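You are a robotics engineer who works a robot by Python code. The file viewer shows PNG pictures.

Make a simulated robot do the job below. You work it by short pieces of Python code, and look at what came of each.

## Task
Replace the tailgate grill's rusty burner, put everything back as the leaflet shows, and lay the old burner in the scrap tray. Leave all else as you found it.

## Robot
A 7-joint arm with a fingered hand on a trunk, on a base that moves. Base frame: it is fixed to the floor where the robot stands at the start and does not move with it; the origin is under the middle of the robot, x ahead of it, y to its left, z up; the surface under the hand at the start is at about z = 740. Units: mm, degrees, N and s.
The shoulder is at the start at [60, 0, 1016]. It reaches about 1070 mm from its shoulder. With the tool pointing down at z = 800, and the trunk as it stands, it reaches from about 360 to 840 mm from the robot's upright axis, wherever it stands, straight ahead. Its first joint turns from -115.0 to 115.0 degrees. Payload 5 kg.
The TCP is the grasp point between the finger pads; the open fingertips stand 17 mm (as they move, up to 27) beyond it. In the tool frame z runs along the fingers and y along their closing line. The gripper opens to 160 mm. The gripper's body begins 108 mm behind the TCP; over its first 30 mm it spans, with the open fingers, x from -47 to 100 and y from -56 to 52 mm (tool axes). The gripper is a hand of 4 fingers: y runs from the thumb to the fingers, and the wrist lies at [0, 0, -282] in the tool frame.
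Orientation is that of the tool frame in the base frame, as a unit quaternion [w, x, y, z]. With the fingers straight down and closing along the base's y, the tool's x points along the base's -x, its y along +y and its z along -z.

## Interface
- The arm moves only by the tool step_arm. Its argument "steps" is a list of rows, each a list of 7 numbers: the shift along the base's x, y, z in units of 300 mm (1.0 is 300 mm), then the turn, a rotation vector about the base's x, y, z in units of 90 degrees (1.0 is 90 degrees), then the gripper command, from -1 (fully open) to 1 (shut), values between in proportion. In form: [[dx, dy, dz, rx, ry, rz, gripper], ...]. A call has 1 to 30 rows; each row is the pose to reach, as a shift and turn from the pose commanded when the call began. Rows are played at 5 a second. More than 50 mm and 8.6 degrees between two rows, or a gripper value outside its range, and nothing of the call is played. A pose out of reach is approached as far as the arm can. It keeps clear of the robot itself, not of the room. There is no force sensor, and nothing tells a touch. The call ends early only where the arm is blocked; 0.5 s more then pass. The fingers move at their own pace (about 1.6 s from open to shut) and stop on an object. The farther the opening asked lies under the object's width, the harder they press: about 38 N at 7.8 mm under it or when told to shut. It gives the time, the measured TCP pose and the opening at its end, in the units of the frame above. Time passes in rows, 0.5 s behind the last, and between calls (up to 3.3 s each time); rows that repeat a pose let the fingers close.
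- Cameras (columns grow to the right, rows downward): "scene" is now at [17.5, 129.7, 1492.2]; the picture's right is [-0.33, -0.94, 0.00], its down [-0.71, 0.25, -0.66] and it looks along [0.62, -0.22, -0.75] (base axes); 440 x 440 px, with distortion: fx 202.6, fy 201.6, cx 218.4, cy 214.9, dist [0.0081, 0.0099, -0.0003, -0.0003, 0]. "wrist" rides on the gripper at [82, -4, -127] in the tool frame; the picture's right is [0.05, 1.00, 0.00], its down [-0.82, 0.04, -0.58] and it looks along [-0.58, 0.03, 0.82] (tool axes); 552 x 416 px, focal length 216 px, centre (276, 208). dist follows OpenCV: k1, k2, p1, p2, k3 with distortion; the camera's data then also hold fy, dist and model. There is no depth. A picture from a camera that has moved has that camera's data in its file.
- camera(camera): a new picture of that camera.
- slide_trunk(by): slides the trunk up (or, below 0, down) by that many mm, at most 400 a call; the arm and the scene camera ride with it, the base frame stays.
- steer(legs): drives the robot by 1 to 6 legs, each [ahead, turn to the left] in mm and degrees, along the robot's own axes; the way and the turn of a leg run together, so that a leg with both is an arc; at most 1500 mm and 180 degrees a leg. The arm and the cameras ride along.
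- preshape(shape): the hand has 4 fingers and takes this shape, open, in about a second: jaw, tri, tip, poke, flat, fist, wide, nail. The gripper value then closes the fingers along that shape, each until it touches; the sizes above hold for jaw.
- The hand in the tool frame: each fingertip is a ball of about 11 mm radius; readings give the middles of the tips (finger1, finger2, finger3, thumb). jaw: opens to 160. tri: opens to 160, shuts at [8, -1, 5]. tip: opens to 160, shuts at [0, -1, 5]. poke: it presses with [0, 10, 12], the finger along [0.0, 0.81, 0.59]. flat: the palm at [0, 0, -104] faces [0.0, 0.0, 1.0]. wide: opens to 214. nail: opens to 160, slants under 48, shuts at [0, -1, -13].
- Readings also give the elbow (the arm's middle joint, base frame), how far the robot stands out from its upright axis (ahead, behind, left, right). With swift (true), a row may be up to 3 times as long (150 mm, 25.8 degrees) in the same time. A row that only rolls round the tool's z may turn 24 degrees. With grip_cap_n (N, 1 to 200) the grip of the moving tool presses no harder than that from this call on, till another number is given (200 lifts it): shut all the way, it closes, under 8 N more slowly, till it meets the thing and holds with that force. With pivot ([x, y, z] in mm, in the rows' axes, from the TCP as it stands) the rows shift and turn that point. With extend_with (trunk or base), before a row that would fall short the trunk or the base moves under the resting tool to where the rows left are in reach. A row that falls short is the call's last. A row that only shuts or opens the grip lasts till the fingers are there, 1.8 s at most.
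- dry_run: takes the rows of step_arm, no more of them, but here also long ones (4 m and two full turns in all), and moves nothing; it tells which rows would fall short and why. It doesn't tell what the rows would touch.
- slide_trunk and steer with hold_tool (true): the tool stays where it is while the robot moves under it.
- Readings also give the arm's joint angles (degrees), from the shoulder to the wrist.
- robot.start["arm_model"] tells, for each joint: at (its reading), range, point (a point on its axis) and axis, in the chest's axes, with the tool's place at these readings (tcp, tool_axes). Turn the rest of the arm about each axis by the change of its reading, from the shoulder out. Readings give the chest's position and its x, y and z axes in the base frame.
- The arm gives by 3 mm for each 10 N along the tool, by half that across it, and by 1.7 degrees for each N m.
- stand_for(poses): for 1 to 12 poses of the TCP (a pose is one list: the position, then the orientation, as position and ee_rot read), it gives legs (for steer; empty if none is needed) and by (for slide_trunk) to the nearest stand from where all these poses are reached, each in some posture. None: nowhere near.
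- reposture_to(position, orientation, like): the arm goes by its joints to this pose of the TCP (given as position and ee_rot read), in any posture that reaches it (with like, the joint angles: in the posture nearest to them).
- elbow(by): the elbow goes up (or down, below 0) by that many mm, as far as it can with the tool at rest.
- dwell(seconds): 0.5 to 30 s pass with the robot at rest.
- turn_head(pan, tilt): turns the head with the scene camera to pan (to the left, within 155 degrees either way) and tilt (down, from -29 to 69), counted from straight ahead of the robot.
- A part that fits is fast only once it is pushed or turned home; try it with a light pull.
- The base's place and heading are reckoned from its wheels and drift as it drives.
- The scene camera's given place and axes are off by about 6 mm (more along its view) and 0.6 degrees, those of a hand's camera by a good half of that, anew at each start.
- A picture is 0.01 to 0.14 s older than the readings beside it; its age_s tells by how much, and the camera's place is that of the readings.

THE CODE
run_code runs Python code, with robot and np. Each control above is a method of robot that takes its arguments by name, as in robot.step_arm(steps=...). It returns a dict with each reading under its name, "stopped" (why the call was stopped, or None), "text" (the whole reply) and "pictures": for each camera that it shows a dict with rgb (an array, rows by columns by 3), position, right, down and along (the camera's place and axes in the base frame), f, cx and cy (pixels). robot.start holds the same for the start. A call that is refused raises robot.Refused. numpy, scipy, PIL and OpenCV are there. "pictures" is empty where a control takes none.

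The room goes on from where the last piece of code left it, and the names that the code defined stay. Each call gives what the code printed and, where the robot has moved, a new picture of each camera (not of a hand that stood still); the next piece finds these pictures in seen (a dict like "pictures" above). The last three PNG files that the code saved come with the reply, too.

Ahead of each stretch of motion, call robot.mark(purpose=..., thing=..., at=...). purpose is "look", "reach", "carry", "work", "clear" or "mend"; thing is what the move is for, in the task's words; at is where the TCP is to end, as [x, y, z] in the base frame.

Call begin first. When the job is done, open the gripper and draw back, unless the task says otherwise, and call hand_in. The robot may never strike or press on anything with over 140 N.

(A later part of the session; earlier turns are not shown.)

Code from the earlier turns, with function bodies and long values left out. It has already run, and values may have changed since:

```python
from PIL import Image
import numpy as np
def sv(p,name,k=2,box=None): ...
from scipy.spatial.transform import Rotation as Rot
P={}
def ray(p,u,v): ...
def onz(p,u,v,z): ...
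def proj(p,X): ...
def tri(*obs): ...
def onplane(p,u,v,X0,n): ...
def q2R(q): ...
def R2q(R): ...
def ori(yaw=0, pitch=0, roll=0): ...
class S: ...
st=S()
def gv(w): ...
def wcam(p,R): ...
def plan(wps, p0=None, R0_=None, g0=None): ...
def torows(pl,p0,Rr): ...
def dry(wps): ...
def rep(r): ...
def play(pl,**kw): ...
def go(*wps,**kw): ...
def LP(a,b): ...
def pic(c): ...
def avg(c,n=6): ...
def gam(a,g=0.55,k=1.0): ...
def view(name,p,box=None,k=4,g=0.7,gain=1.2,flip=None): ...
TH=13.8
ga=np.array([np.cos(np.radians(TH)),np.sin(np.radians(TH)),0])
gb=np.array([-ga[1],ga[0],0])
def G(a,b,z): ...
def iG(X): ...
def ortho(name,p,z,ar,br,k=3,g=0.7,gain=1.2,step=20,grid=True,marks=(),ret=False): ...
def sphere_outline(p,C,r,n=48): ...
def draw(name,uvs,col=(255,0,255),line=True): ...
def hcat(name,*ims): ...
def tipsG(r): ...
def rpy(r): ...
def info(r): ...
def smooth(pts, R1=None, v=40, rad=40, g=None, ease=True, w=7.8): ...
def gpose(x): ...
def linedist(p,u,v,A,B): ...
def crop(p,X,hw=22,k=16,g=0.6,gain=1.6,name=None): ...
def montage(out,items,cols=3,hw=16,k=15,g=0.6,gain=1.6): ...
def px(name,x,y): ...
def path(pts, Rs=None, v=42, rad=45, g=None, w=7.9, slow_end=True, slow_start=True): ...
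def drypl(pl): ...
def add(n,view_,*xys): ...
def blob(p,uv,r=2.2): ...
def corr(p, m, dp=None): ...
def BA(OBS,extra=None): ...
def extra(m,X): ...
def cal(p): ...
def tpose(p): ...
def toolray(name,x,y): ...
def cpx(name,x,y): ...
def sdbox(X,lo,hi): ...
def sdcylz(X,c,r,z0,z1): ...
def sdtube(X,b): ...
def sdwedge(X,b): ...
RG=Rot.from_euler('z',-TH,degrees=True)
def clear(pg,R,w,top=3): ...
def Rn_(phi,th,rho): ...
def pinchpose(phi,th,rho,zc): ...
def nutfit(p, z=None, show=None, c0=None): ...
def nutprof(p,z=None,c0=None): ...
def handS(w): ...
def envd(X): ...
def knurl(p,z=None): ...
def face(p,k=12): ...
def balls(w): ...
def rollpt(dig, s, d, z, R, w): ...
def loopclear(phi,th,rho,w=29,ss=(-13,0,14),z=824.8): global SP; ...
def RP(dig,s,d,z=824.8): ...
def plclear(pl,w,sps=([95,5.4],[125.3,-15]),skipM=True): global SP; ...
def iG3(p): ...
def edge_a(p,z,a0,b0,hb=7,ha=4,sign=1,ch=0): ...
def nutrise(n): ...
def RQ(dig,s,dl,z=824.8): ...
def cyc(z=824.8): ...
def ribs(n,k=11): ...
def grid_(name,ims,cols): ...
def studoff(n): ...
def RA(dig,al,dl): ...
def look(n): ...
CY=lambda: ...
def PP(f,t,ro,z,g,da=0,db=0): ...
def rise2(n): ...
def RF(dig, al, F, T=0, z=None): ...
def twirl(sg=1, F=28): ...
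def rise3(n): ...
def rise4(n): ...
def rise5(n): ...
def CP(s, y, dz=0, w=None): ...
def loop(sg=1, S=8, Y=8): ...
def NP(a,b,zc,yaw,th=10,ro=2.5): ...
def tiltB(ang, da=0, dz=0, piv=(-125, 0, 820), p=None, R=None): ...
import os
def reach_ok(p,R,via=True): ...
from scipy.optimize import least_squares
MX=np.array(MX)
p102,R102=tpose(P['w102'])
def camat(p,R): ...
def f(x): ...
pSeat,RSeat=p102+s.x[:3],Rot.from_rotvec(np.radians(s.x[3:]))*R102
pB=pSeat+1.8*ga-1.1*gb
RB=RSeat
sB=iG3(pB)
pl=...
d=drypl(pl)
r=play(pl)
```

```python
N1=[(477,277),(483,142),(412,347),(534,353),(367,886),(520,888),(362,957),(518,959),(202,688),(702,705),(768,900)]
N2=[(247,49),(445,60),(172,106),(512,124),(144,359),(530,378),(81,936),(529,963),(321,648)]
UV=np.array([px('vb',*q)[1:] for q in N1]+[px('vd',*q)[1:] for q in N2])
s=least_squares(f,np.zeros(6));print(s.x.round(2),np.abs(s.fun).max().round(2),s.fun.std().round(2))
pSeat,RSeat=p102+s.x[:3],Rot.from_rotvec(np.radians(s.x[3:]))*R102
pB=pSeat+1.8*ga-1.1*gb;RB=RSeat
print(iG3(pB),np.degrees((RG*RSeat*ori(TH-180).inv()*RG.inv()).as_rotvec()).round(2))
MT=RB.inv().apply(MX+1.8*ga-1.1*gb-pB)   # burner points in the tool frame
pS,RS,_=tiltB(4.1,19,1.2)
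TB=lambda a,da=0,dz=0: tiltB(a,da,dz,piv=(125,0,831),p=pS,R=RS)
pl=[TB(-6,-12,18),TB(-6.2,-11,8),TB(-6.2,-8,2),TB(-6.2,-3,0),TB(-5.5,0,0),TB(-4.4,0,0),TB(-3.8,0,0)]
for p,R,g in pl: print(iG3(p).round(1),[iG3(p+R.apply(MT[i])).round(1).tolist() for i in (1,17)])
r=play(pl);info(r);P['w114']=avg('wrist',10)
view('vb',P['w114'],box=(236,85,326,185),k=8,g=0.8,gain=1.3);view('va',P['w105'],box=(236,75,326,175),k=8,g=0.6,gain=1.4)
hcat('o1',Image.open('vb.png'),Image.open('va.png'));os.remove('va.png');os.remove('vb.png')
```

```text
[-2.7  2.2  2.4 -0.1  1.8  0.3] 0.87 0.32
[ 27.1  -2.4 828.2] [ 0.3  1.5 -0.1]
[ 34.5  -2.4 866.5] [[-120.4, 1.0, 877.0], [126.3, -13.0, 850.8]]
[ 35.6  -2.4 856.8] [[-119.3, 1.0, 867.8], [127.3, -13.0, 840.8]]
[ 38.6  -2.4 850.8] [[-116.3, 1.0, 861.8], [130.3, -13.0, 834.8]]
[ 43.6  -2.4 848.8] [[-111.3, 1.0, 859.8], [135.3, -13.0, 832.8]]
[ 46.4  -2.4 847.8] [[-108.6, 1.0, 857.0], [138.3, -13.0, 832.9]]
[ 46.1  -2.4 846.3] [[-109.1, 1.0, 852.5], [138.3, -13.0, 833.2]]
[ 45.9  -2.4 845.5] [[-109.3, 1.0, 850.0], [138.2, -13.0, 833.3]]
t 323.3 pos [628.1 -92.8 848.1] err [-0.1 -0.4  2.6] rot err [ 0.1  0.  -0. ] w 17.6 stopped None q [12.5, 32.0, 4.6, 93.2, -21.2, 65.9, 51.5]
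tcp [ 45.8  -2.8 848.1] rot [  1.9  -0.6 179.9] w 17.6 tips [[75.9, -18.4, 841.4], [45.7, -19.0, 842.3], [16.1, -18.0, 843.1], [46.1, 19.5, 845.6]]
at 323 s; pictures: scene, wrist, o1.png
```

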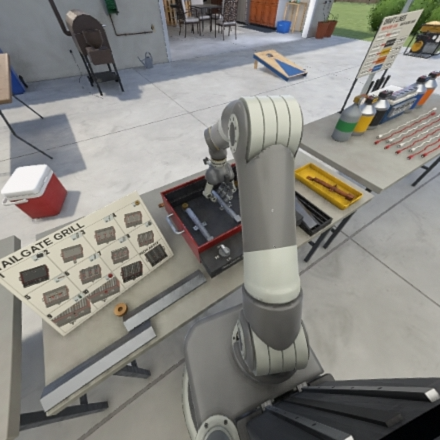

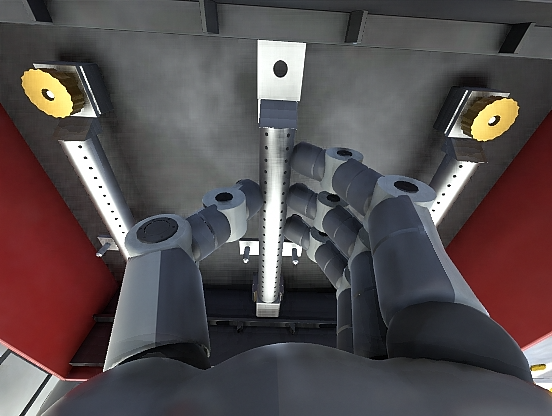

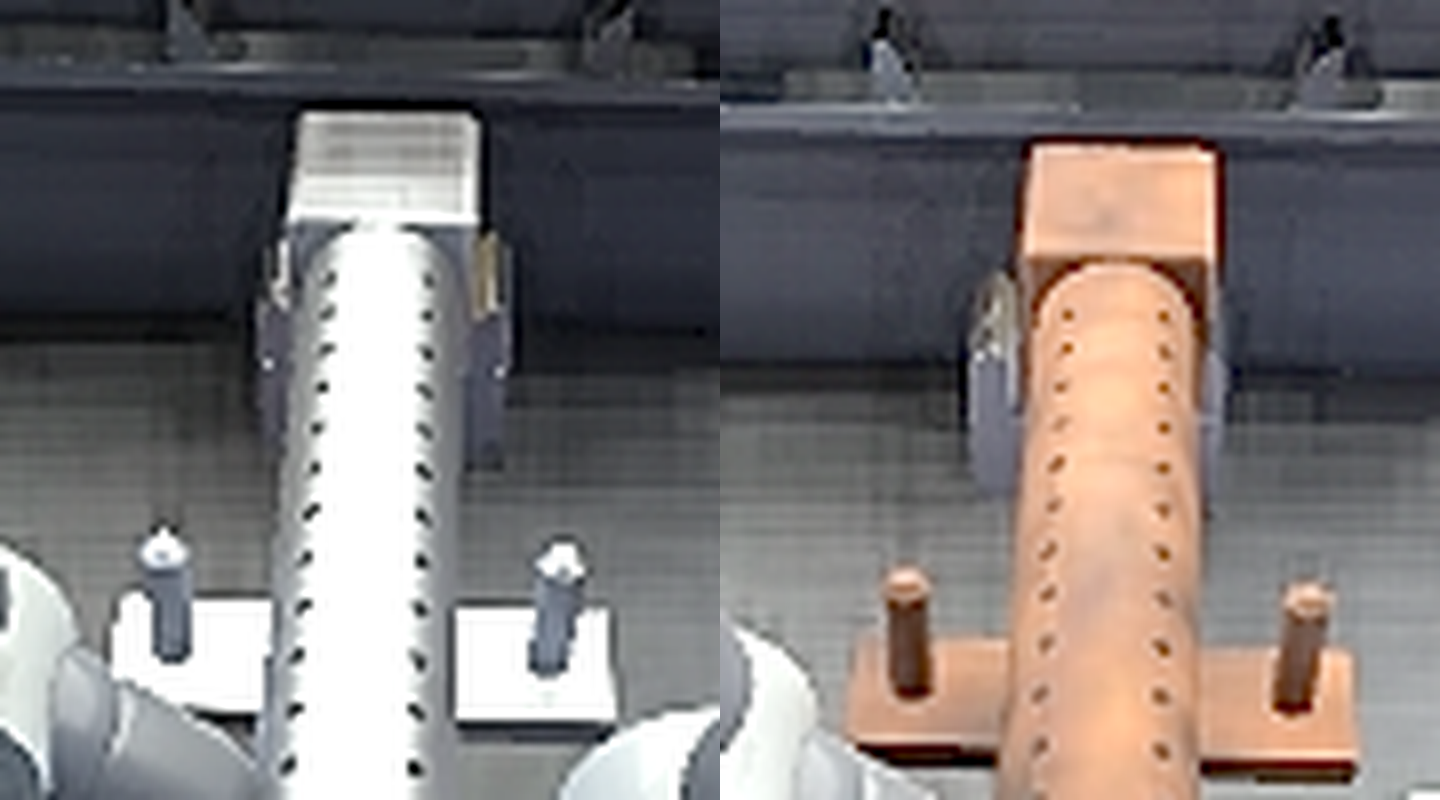

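```python
r=play([TB(-2.8,0,-0.5),TB(-1.5,0,-1),TB(-0.5,0,-1),TB(0,0,-1)]);info(r);P['w115']=avg('wrist',10)
view('vb',P['w115'],box=(236,75,326,175),k=8,g=0.8,gain=1.3);view('va',P['w104'],box=(236,65,326,165),k=8,g=0.6,gain=1.4)
hcat('o1',Image.open('vb.png'),Image.open('va.png'));os.remove('va.png');os.remove('vb.png')
view('v1',P['w115'],box=(200,280,350,416),k=6,g=0.7,gain=1.2)
```

```text
t 324.5 pos [626.4 -92.3 841.8] err [-1.   0.2  2.6] rot err [ 0.1  0.  -0.2] w 17.6 stopped None q [14.1, 30.2, 5.4, 97.4, -17.6, 58.8, 52.3]
tcp [ 44.2  -1.9 841.8] rot [ -4.1  -0.6 179.7] w 17.6 tips [[74.7, -17.6, 837.1], [44.5, -18.1, 836.0], [14.9, -17.0, 834.9], [44.7, 20.4, 839.4]]
at 324 s; pictures: scene, wrist, o1.png, v1.png
```

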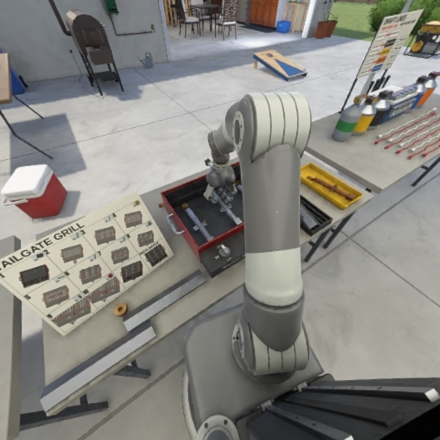

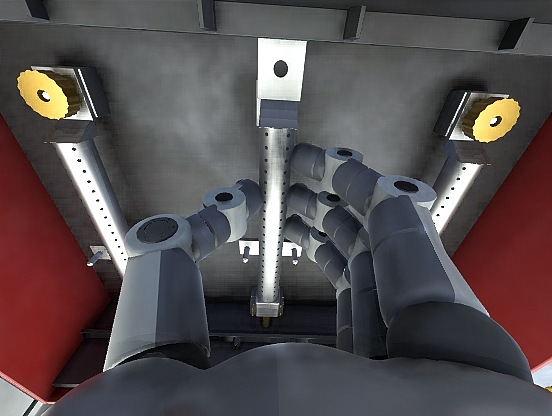

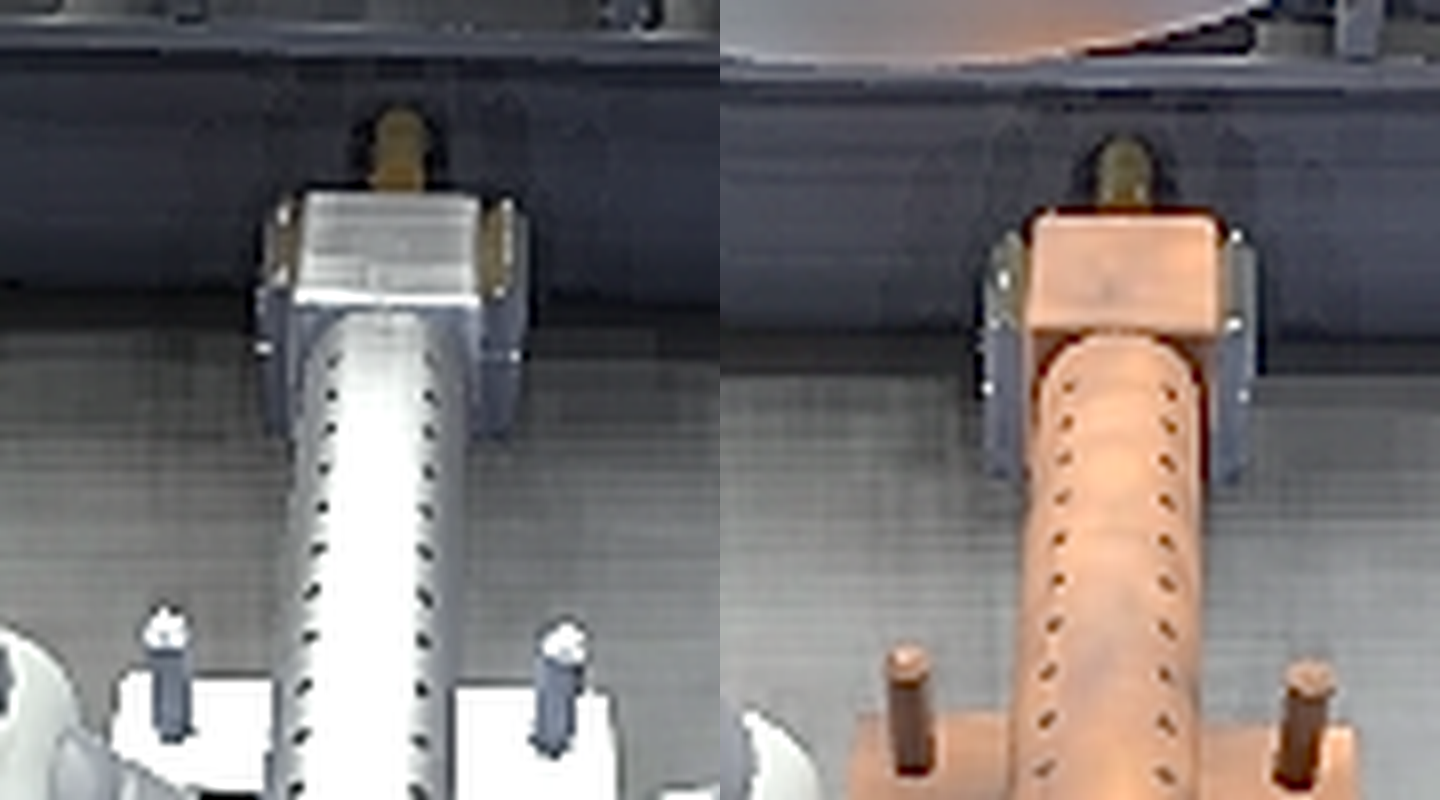

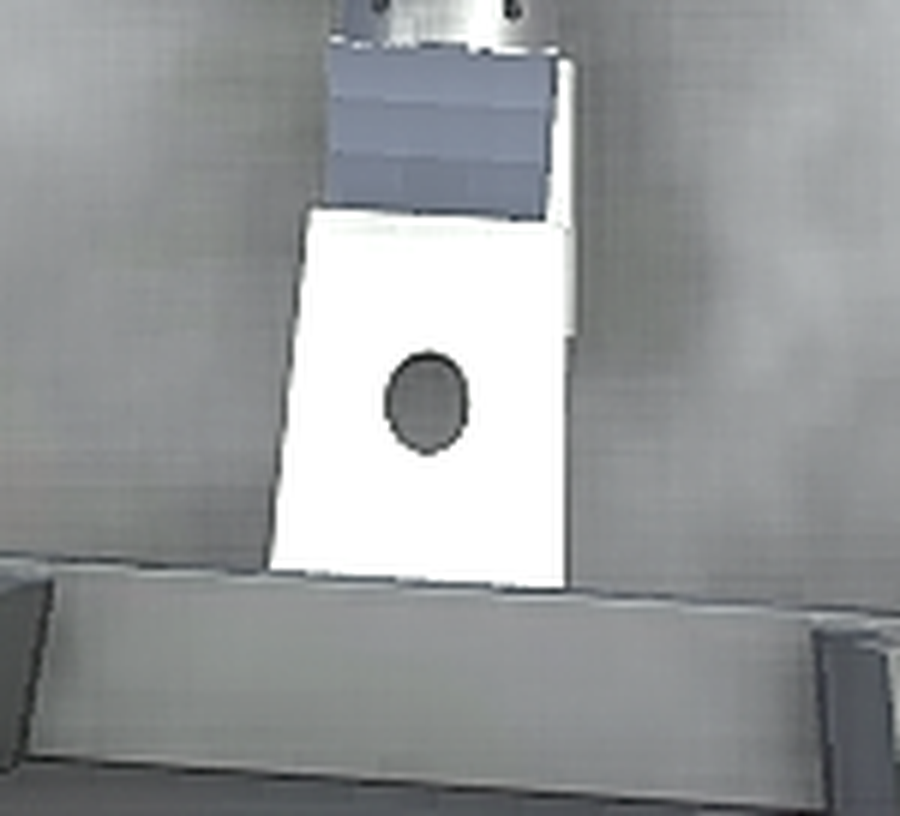

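```python
robot.mark(purpose='work',thing='new burner',at=pB.tolist())
r=play([tiltB(4.1,da,dz) for da,dz in [(18,-2),(15,-2.3),(11,-2.3),(7,-2.3),(3,-2.3),(1,-2.3)]]);info(r);P['w116']=avg('wrist',10)
view('vb',P['w116'],box=(236,75,326,175),k=8,g=0.8,gain=1.3);view('va',P['w103'],box=(236,65,326,165),k=8,g=0.6,gain=1.4)
hcat('o1',Image.open('vb.png'),Image.open('va.png'));os.remove('va.png');os.remove('vb.png')
view('v1',P['w116'],box=(220,280,330,400),k=8,g=1.5,gain=1.0)
```

```text
t 325.9 pos [611.2 -96.3 840.6] err [1.3 0.5 3.9] rot err [ 0.1  0.  -0.1] w 17.7 stopped None q [14.8, 28.4, 5.4, 100.6, -16.8, 57.1, 52.0]
tcp [ 28.5  -2.2 840.6] rot [ -4.1  -0.6 179.8] w 17.7 tips [[59.0, -17.8, 835.9], [28.8, -18.3, 834.8], [-0.7, -17.4, 833.7], [29.0, 20.2, 838.2]]
at 326 s; pictures: scene, wrist, o1.png, v1.png
```

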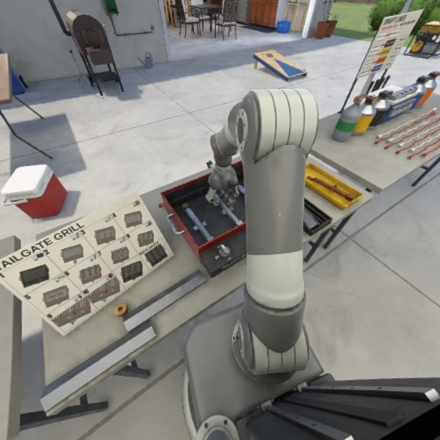

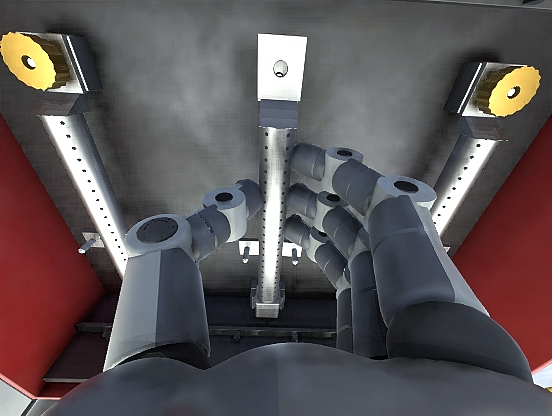

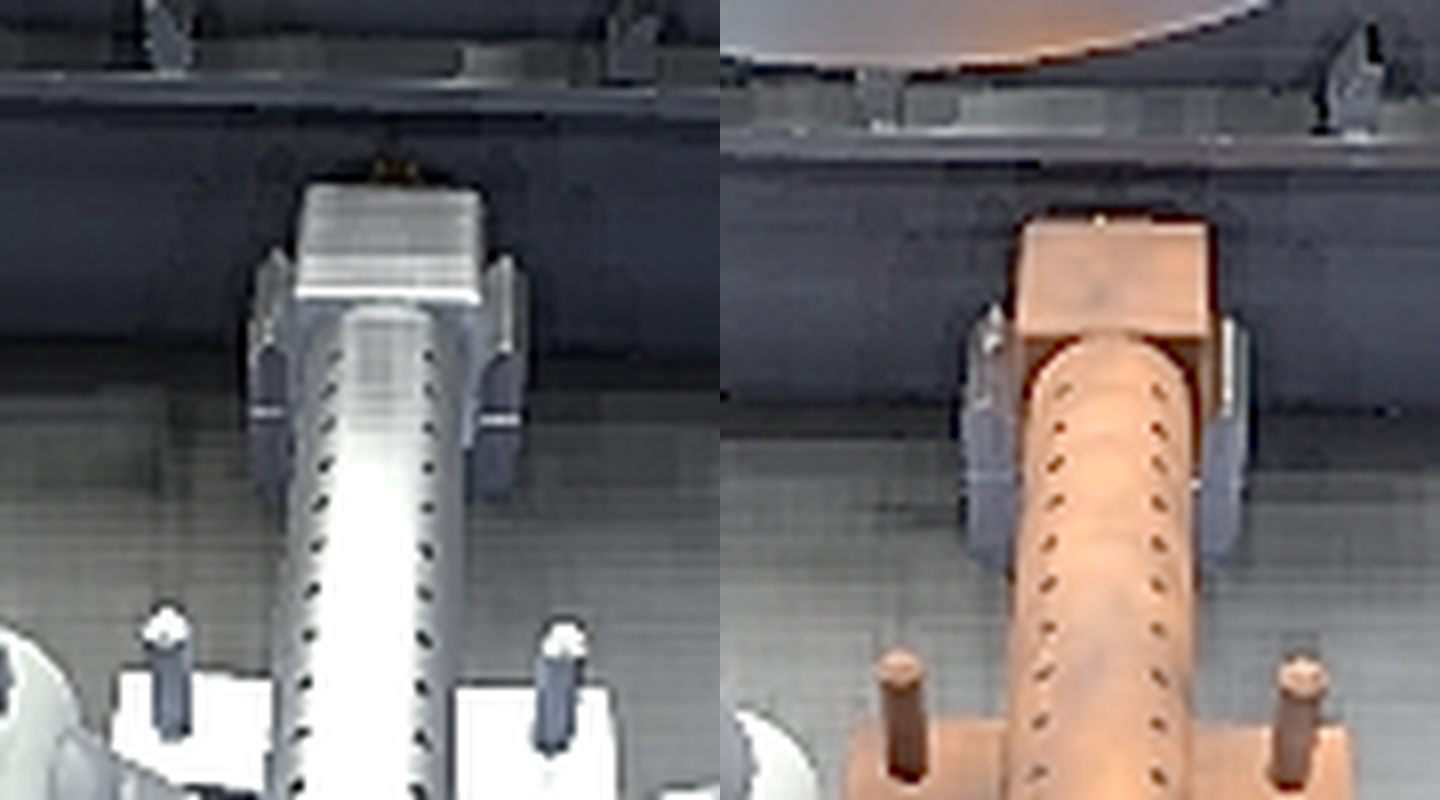

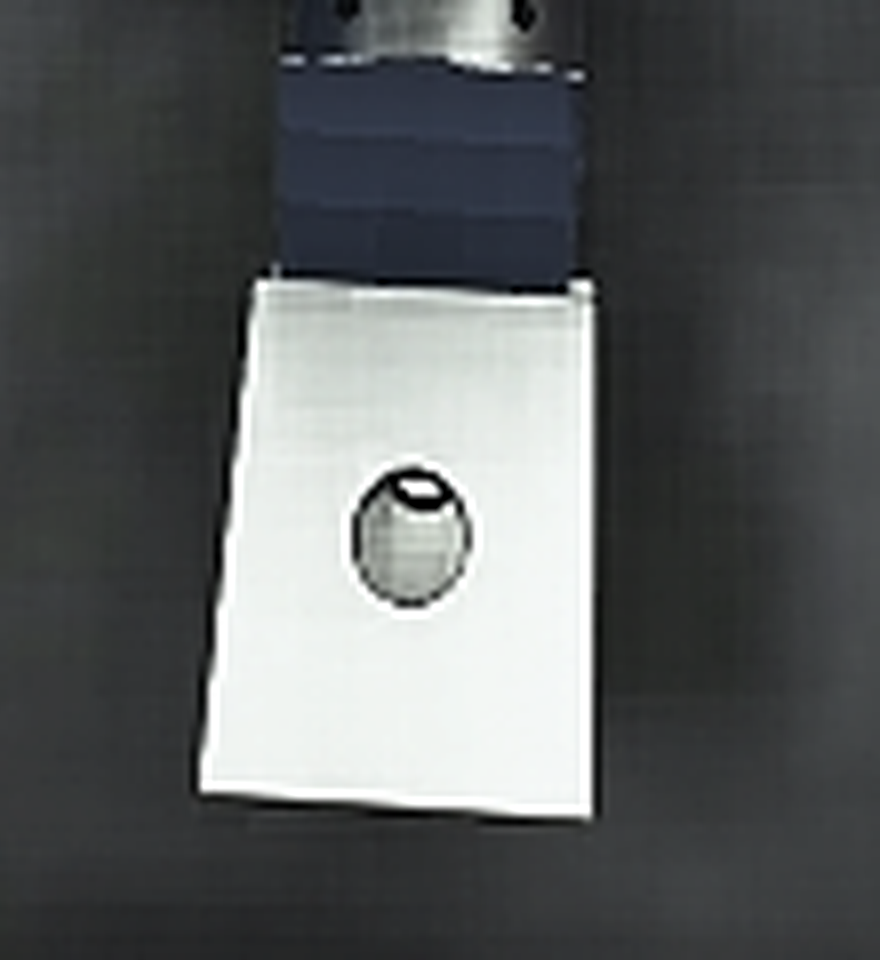

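```python
c=cal(P['w116']);pp,RR=tpose(P['w116']);zt=iG3(pp+RR.apply(MT[-1]))[2]
h=iG3(onz(c,*px('v1',411,537)[1:],zt));s_=iG3(onz(c,*px('v1',421,474)[1:],824));print(h,s_,iG3(c['position']))
da=1+(s_[0]-h[0])-0.3;db=float(np.clip(s_[1]-h[1],-1.5,1.5));print(da,db)
pB=pB+db*gb
r=play([tiltB(a,d_,-2.3) for a,d_ in [(3.8,da+1.5),(3.3,da),(2.9,da)]]);info(r);P['w117']=avg('wrist',10)
view('v1',P['w117'],box=(220,280,330,400),k=8,g=1.5,gain=1.0)
view('vb',P['w117'],box=(236,75,326,175),k=8,g=0.8,gain=1.3)
```

```text
[108.7  -1.4 832.8] [104.9  -1.1 824. ] [108.5   1.2 970.5]
-3.1540095256009293 0.34211455791709144
t 326.8 pos [608.7 -96.  840. ] err [2.5 1.4 6.5] rot err [-0.1 -0.5  0.1] w 17.7 stopped None q [14.4, 28.4, 5.1, 100.5, -17.4, 57.8, 52.1]
tcp [ 26.2  -1.3 840. ] rot [ -2.9  -0.2 180. ] w 17.7 tips [[56.6, -16.9, 835.0], [26.4, -17.5, 834.3], [-3.2, -16.6, 833.5], [26.5, 21.0, 837.5]]
at 327 s; pictures: scene, wrist, v1.png, vb.png
```

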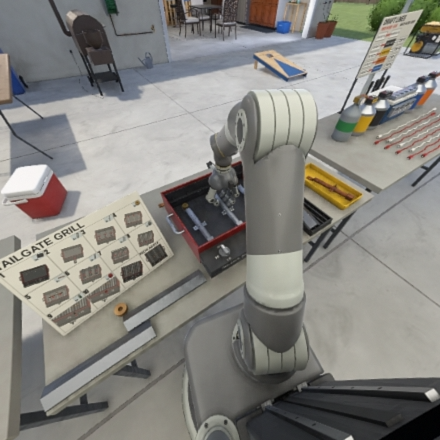

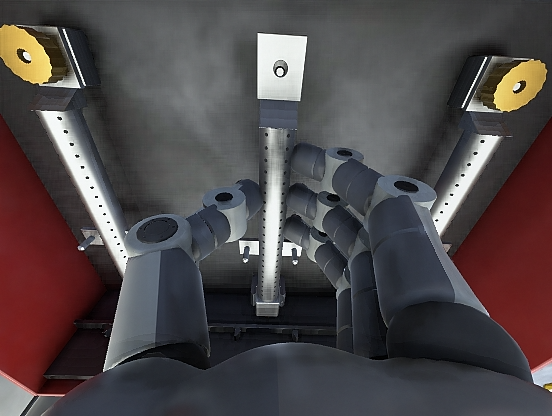

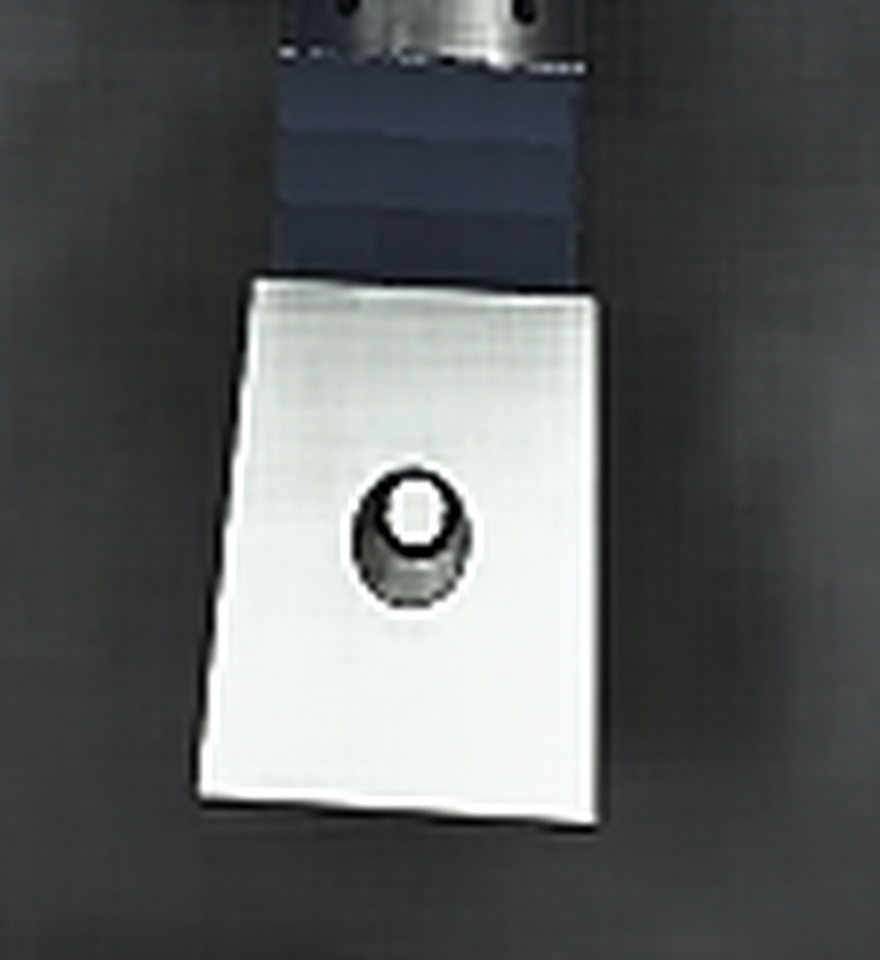

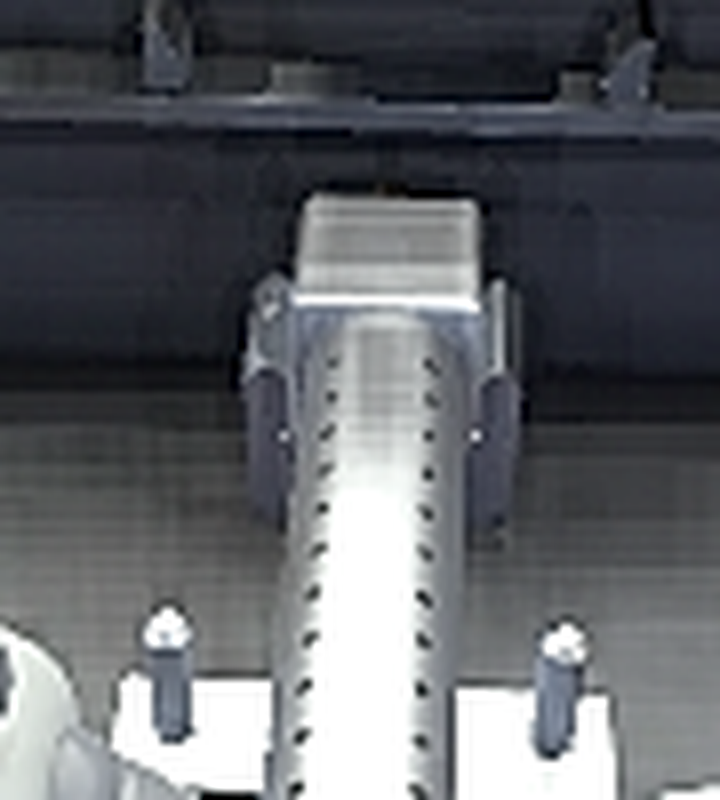

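```python
print(r['text']);print(iG3(st.p))
P['s15']=avg('scene',8);view('v2',P['s15'],box=(170,140,290,260),k=8,g=0.8,gain=1.1)
c=cal(P['w117']);pp,RR=tpose(P['w117']);print(iG3(pp),[iG3(pp+RR.apply(MT[i])).round(1) for i in (1,-1)])
view('v1',P['w117'],k=2,g=0.6,gain=1.3)
grid_('o1',[ortho(None,cal(P[n]),825.7,(80,130),(-165,165),k=4,g=0.7,gain=1.1,step=10,grid=False) for n in ['w102','w103','w116','w117']],1)
```

```text
t: 326.8
position: [608.7, -96.0, 840.0]
ee_rot: [-0.003, 0.993, 0.12, 0.016]
gripper_width: 17.7
shape: jaw
fingertips: [[30.3, 15.6, 6.0], [0.1, 16.2, 5.7], [-29.5, 15.3, 5.5], [0.3, -22.3, 2.6]]
joint angles: [14.4, 28.4, 5.1, 100.5, -17.4, 57.8, 52.1]
elbow: [273.6, -49.9, 1336.1]
joints allow a turn about the tool's z of: [230.0, -250.0]
trunk travel left (down, up): [-625.0, 365.0]
robot x, y, heading: [0.4, 1.5, 0.4]
stands out: [709.0, 302.0, 345.0, 345.0]
chest position: [-1.8, 0.5, 1016.1]
chest axes: [[1.0, 0.0001, 0.0005], [-0.0001, 1.0, -0.0001], [-0.0005, 0.0001, 1.0]]
head pan, tilt: [-20.0, 49.9]
[ 23.4  -2.  833.5]
[ 27.8  -3.  841.2] [array([-127.5,    0.5,  837.1]), array([106.3,  -1.9, 833.4])]
at 327 s; pictures: v2.png, v1.png, o1.png
```

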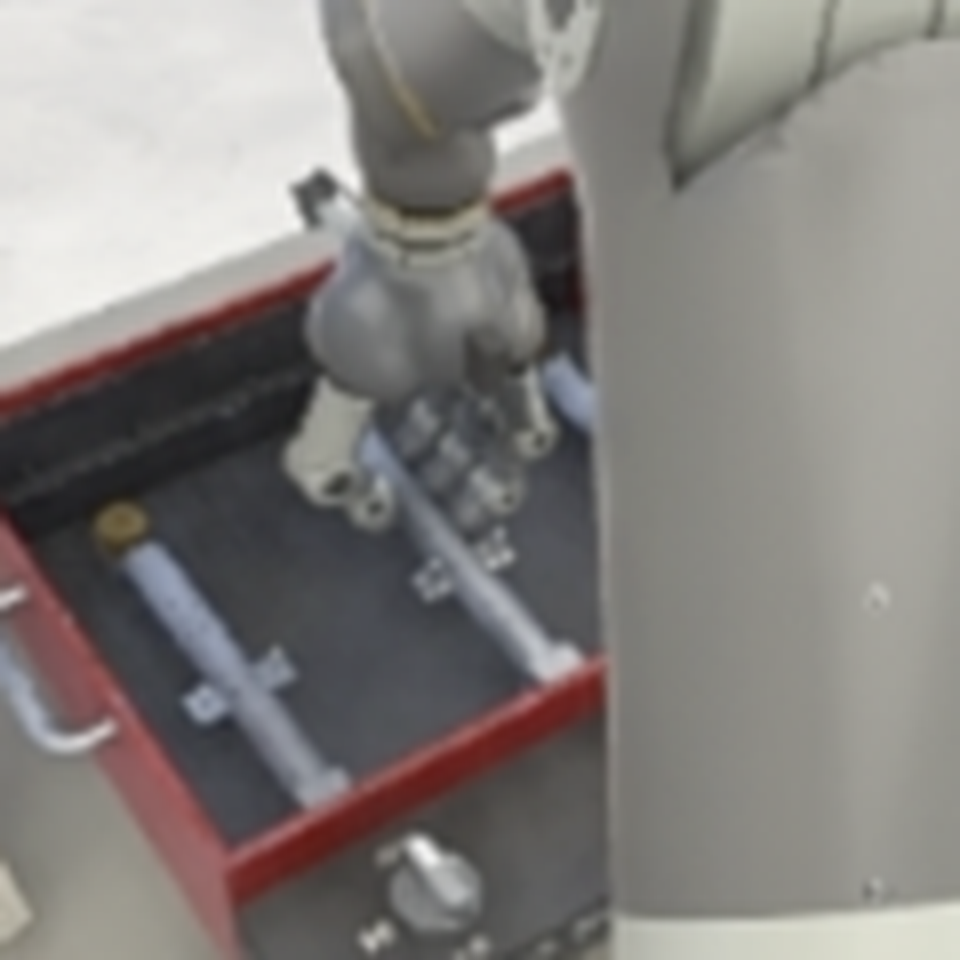

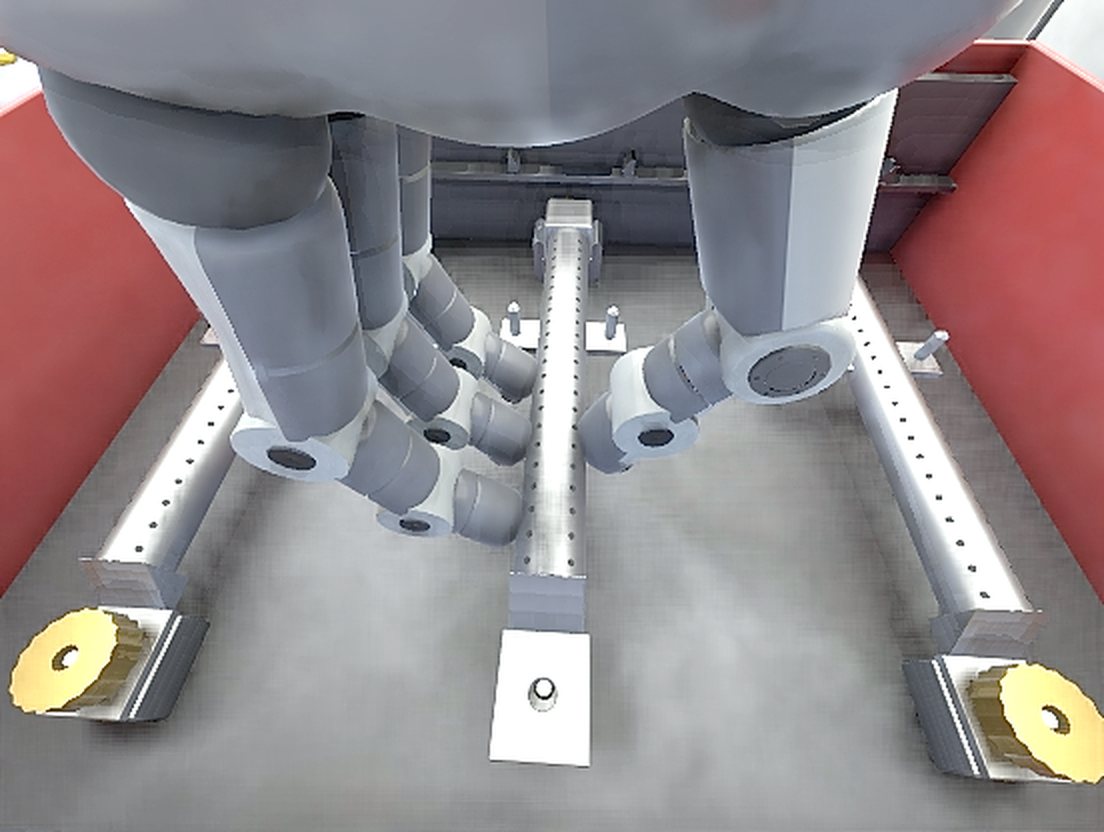

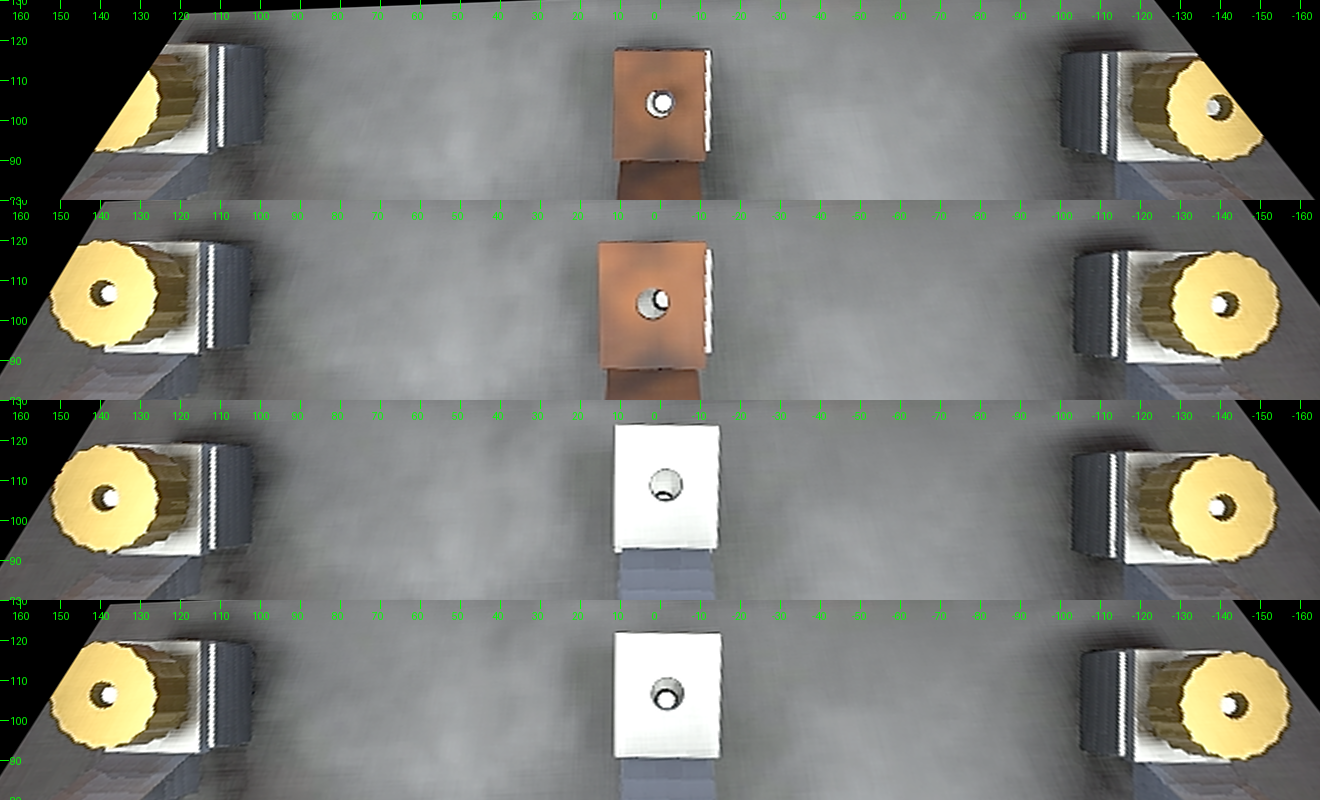

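```python
P['w118']=avg('wrist',20);pp,RR=tpose(P['w118']);print(iG3(pp),np.degrees((RR*st.R.inv()).as_rotvec()).round(2))
rr=robot.camera(camera='wrist');print(rr['text'][:300])
ims=[]
for n,bx in [('w118',(246,85,326,165)),('w103',(246,80,326,160)),('w102',(246,80,326,160))]:
    view('vt',P[n],box=bx,k=7,g=0.55,gain=1.3 if n!='w118' else 1.15);ims.append(Image.open('vt.png').copy())
os.remove('vt.png');hcat('o1',*ims)
view('v1',P['w45'],box=(350,290,470,400),k=8,g=0.55,gain=1.3)
view('v2',P['w53'],box=(360,290,480,400),k=8,g=0.55,gain=1.5)
```

```text
[ 27.8  -3.  841.2] [-0.1 -0.7 -0.1]
taken
at 327 s; pictures: o1.png, v1.png, v2.png
```

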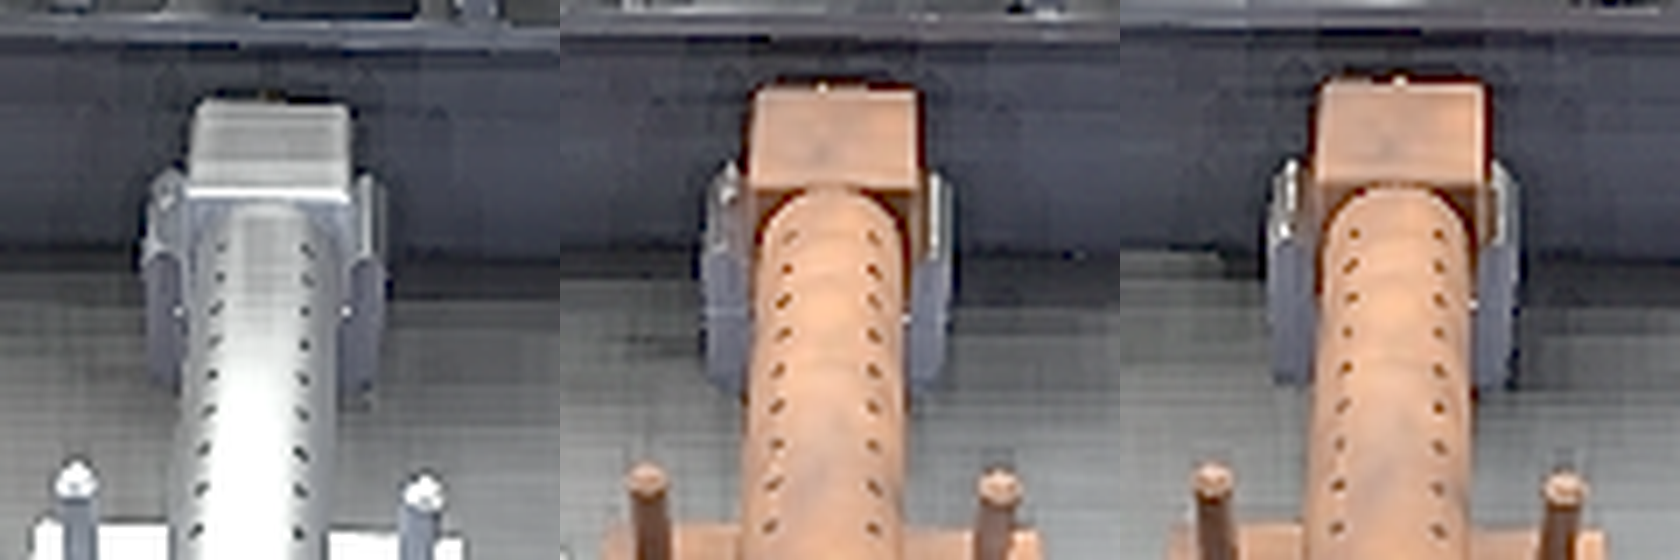

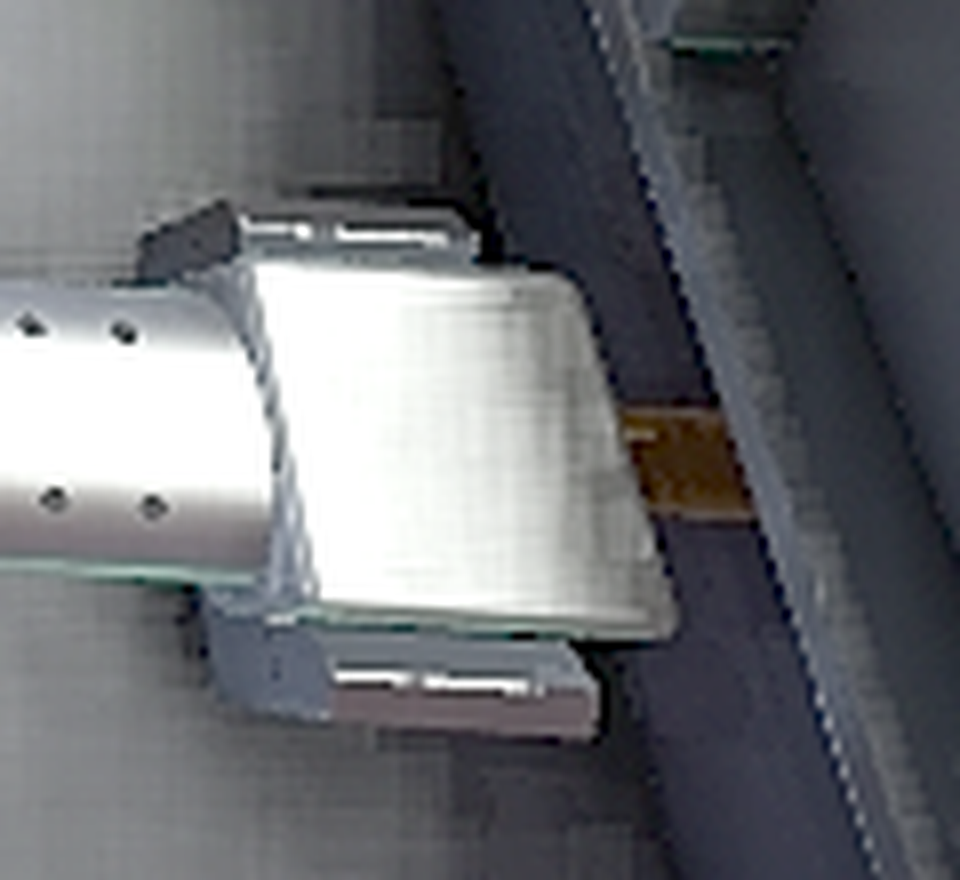

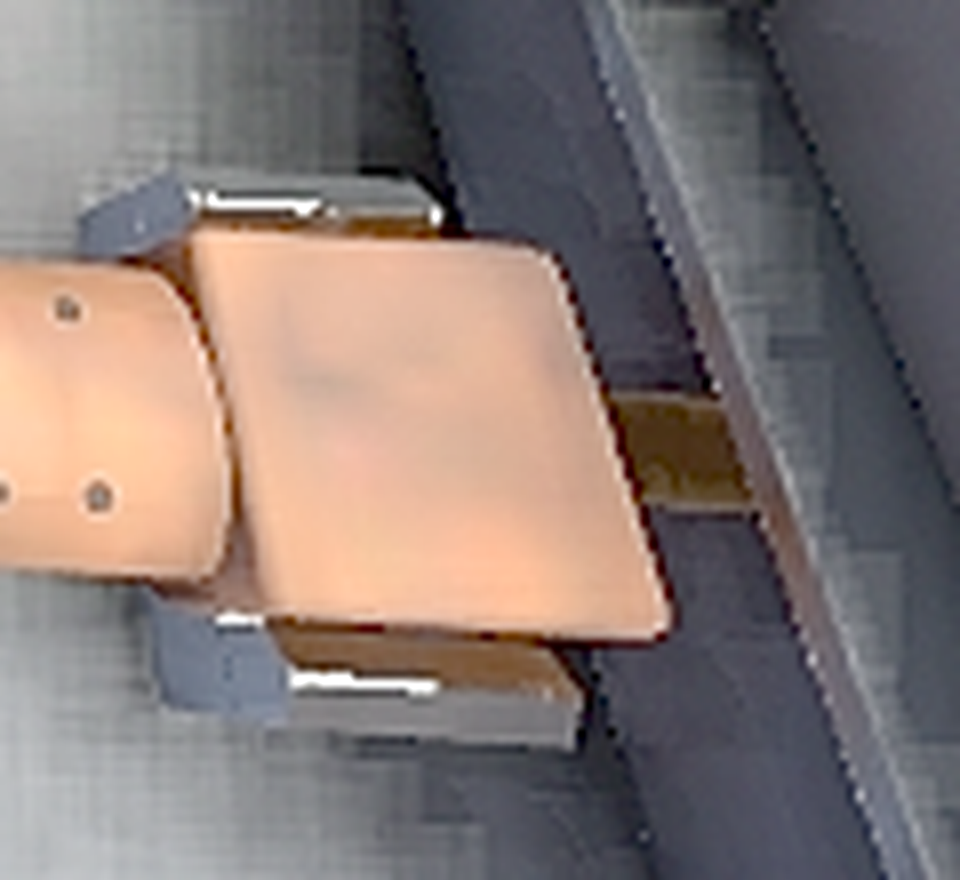

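```python
r=play([tiltB(2.6,-1.5,-0.5),tiltB(2.1,-1.5,0)]);info(r);print(iG3(st.p));P['w119']=avg('wrist',10)
view('v1',P['w119'],box=(220,280,330,400),k=6,g=1.5,gain=1.0)
view('vb',P['w119'],box=(236,75,326,175),k=7,g=0.7,gain=1.2)
hcat('o1',Image.open('v1.png'),Image.open('vb.png'));os.remove('v1.png');os.remove('vb.png')
```

```text
t 327.5 pos [609.4 -97.2 835.3] err [ 1.4 -0.2  1.6] rot err [-0.1  0.3 -0. ] w 17.7 stopped None q [13.8, 29.7, 4.6, 99.3, -18.5, 59.6, 52.2]
tcp [ 26.5  -2.6 835.3] rot [ -0.4  -0.5 179.9] w 17.7 tips [[56.8, -18.2, 829.4], [26.6, -18.8, 829.5], [-3.0, -17.8, 829.6], [26.9, 19.7, 832.8]]
[ 25.2  -2.  833.7]
at 328 s; pictures: scene, wrist, o1.png
```

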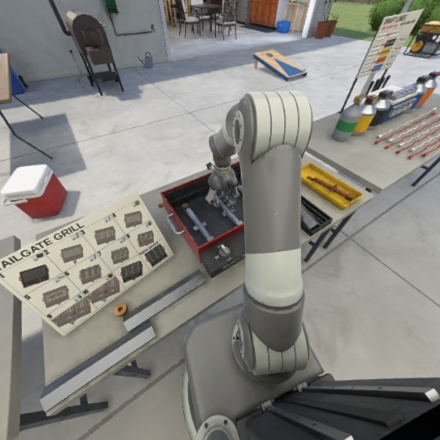

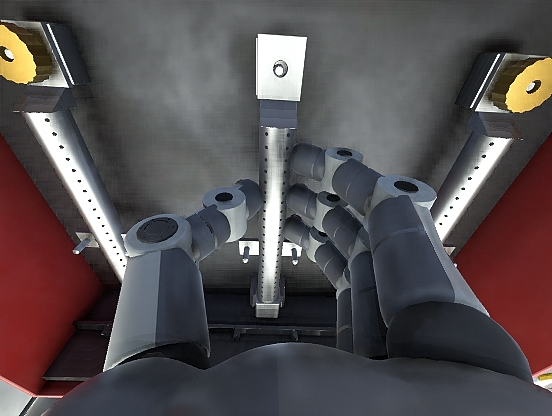

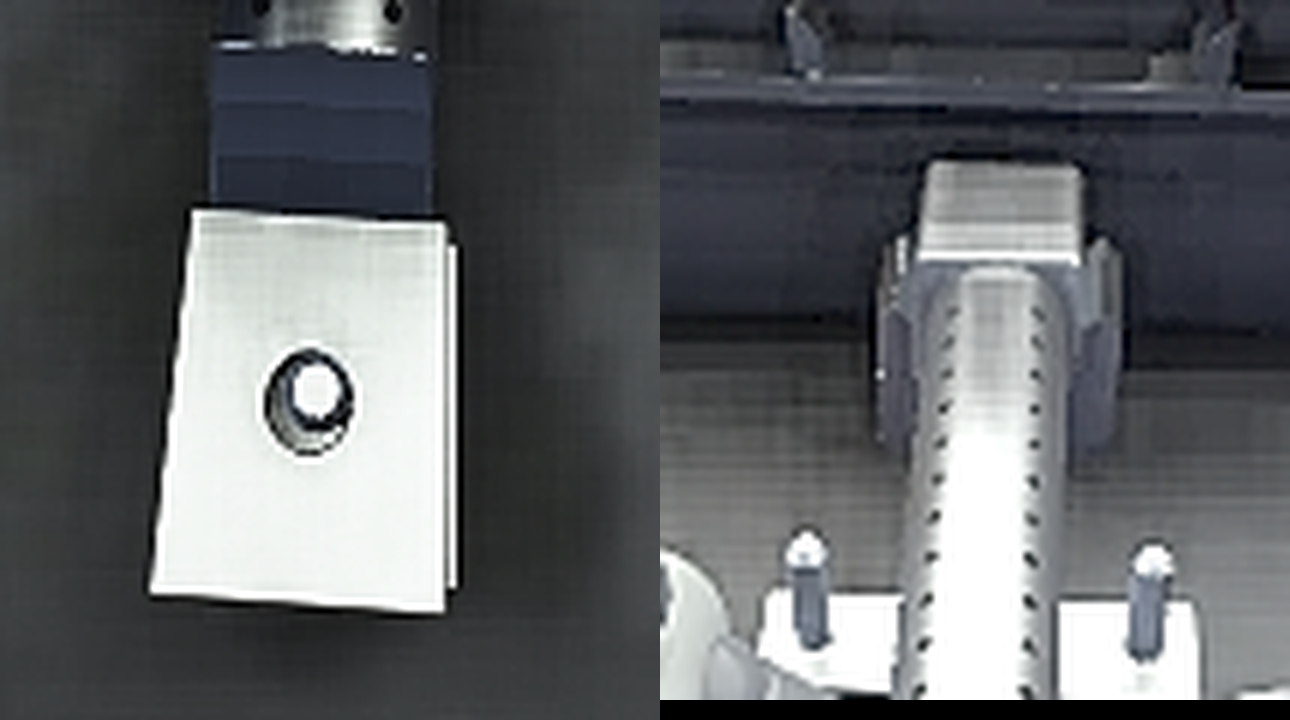

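```python
pB=pB+0.5*gb
r=play([tiltB(1.4,-2,0),tiltB(0.7,-2,-0.3),tiltB(0.2,-1.8,-0.6),tiltB(0,-1.5,-1)]);info(r);print(iG3(st.p));P['w120']=avg('wrist',10)
view('v1',P['w120'],box=(220,280,330,400),k=6,g=1.5,gain=1.0)
view('vb',P['w120'],box=(236,75,326,175),k=7,g=0.7,gain=1.2)
hcat('o1',Image.open('v1.png'),Image.open('vb.png'));os.remove('v1.png');os.remove('vb.png')
grid_('o2',[ortho(None,cal(P[n]),815.5,(80,130),(-165,165),k=4,g=1.0,gain=1.0,step=10,grid=False) for n in ['w102','w120']],1)
```

```text
t 328.6 pos [607.9 -96.2 828.7] err [-0.3  0.2  1.5] rot err [ 0.1  0.1 -0. ] w 17.8 stopped None q [13.2, 31.0, 4.3, 97.9, -19.7, 61.8, 52.1]
tcp [ 25.3  -1.3 828.7] rot [  2.5  -0.7 179.8] w 17.8 tips [[55.4, -16.9, 821.8], [25.6, -17.1, 822.3], [-4.3, -16.5, 823.9], [25.6, 21.0, 826.3]]
[ 25.6  -1.5 827.2]
at 329 s; pictures: scene, wrist, o1.png, o2.png
```

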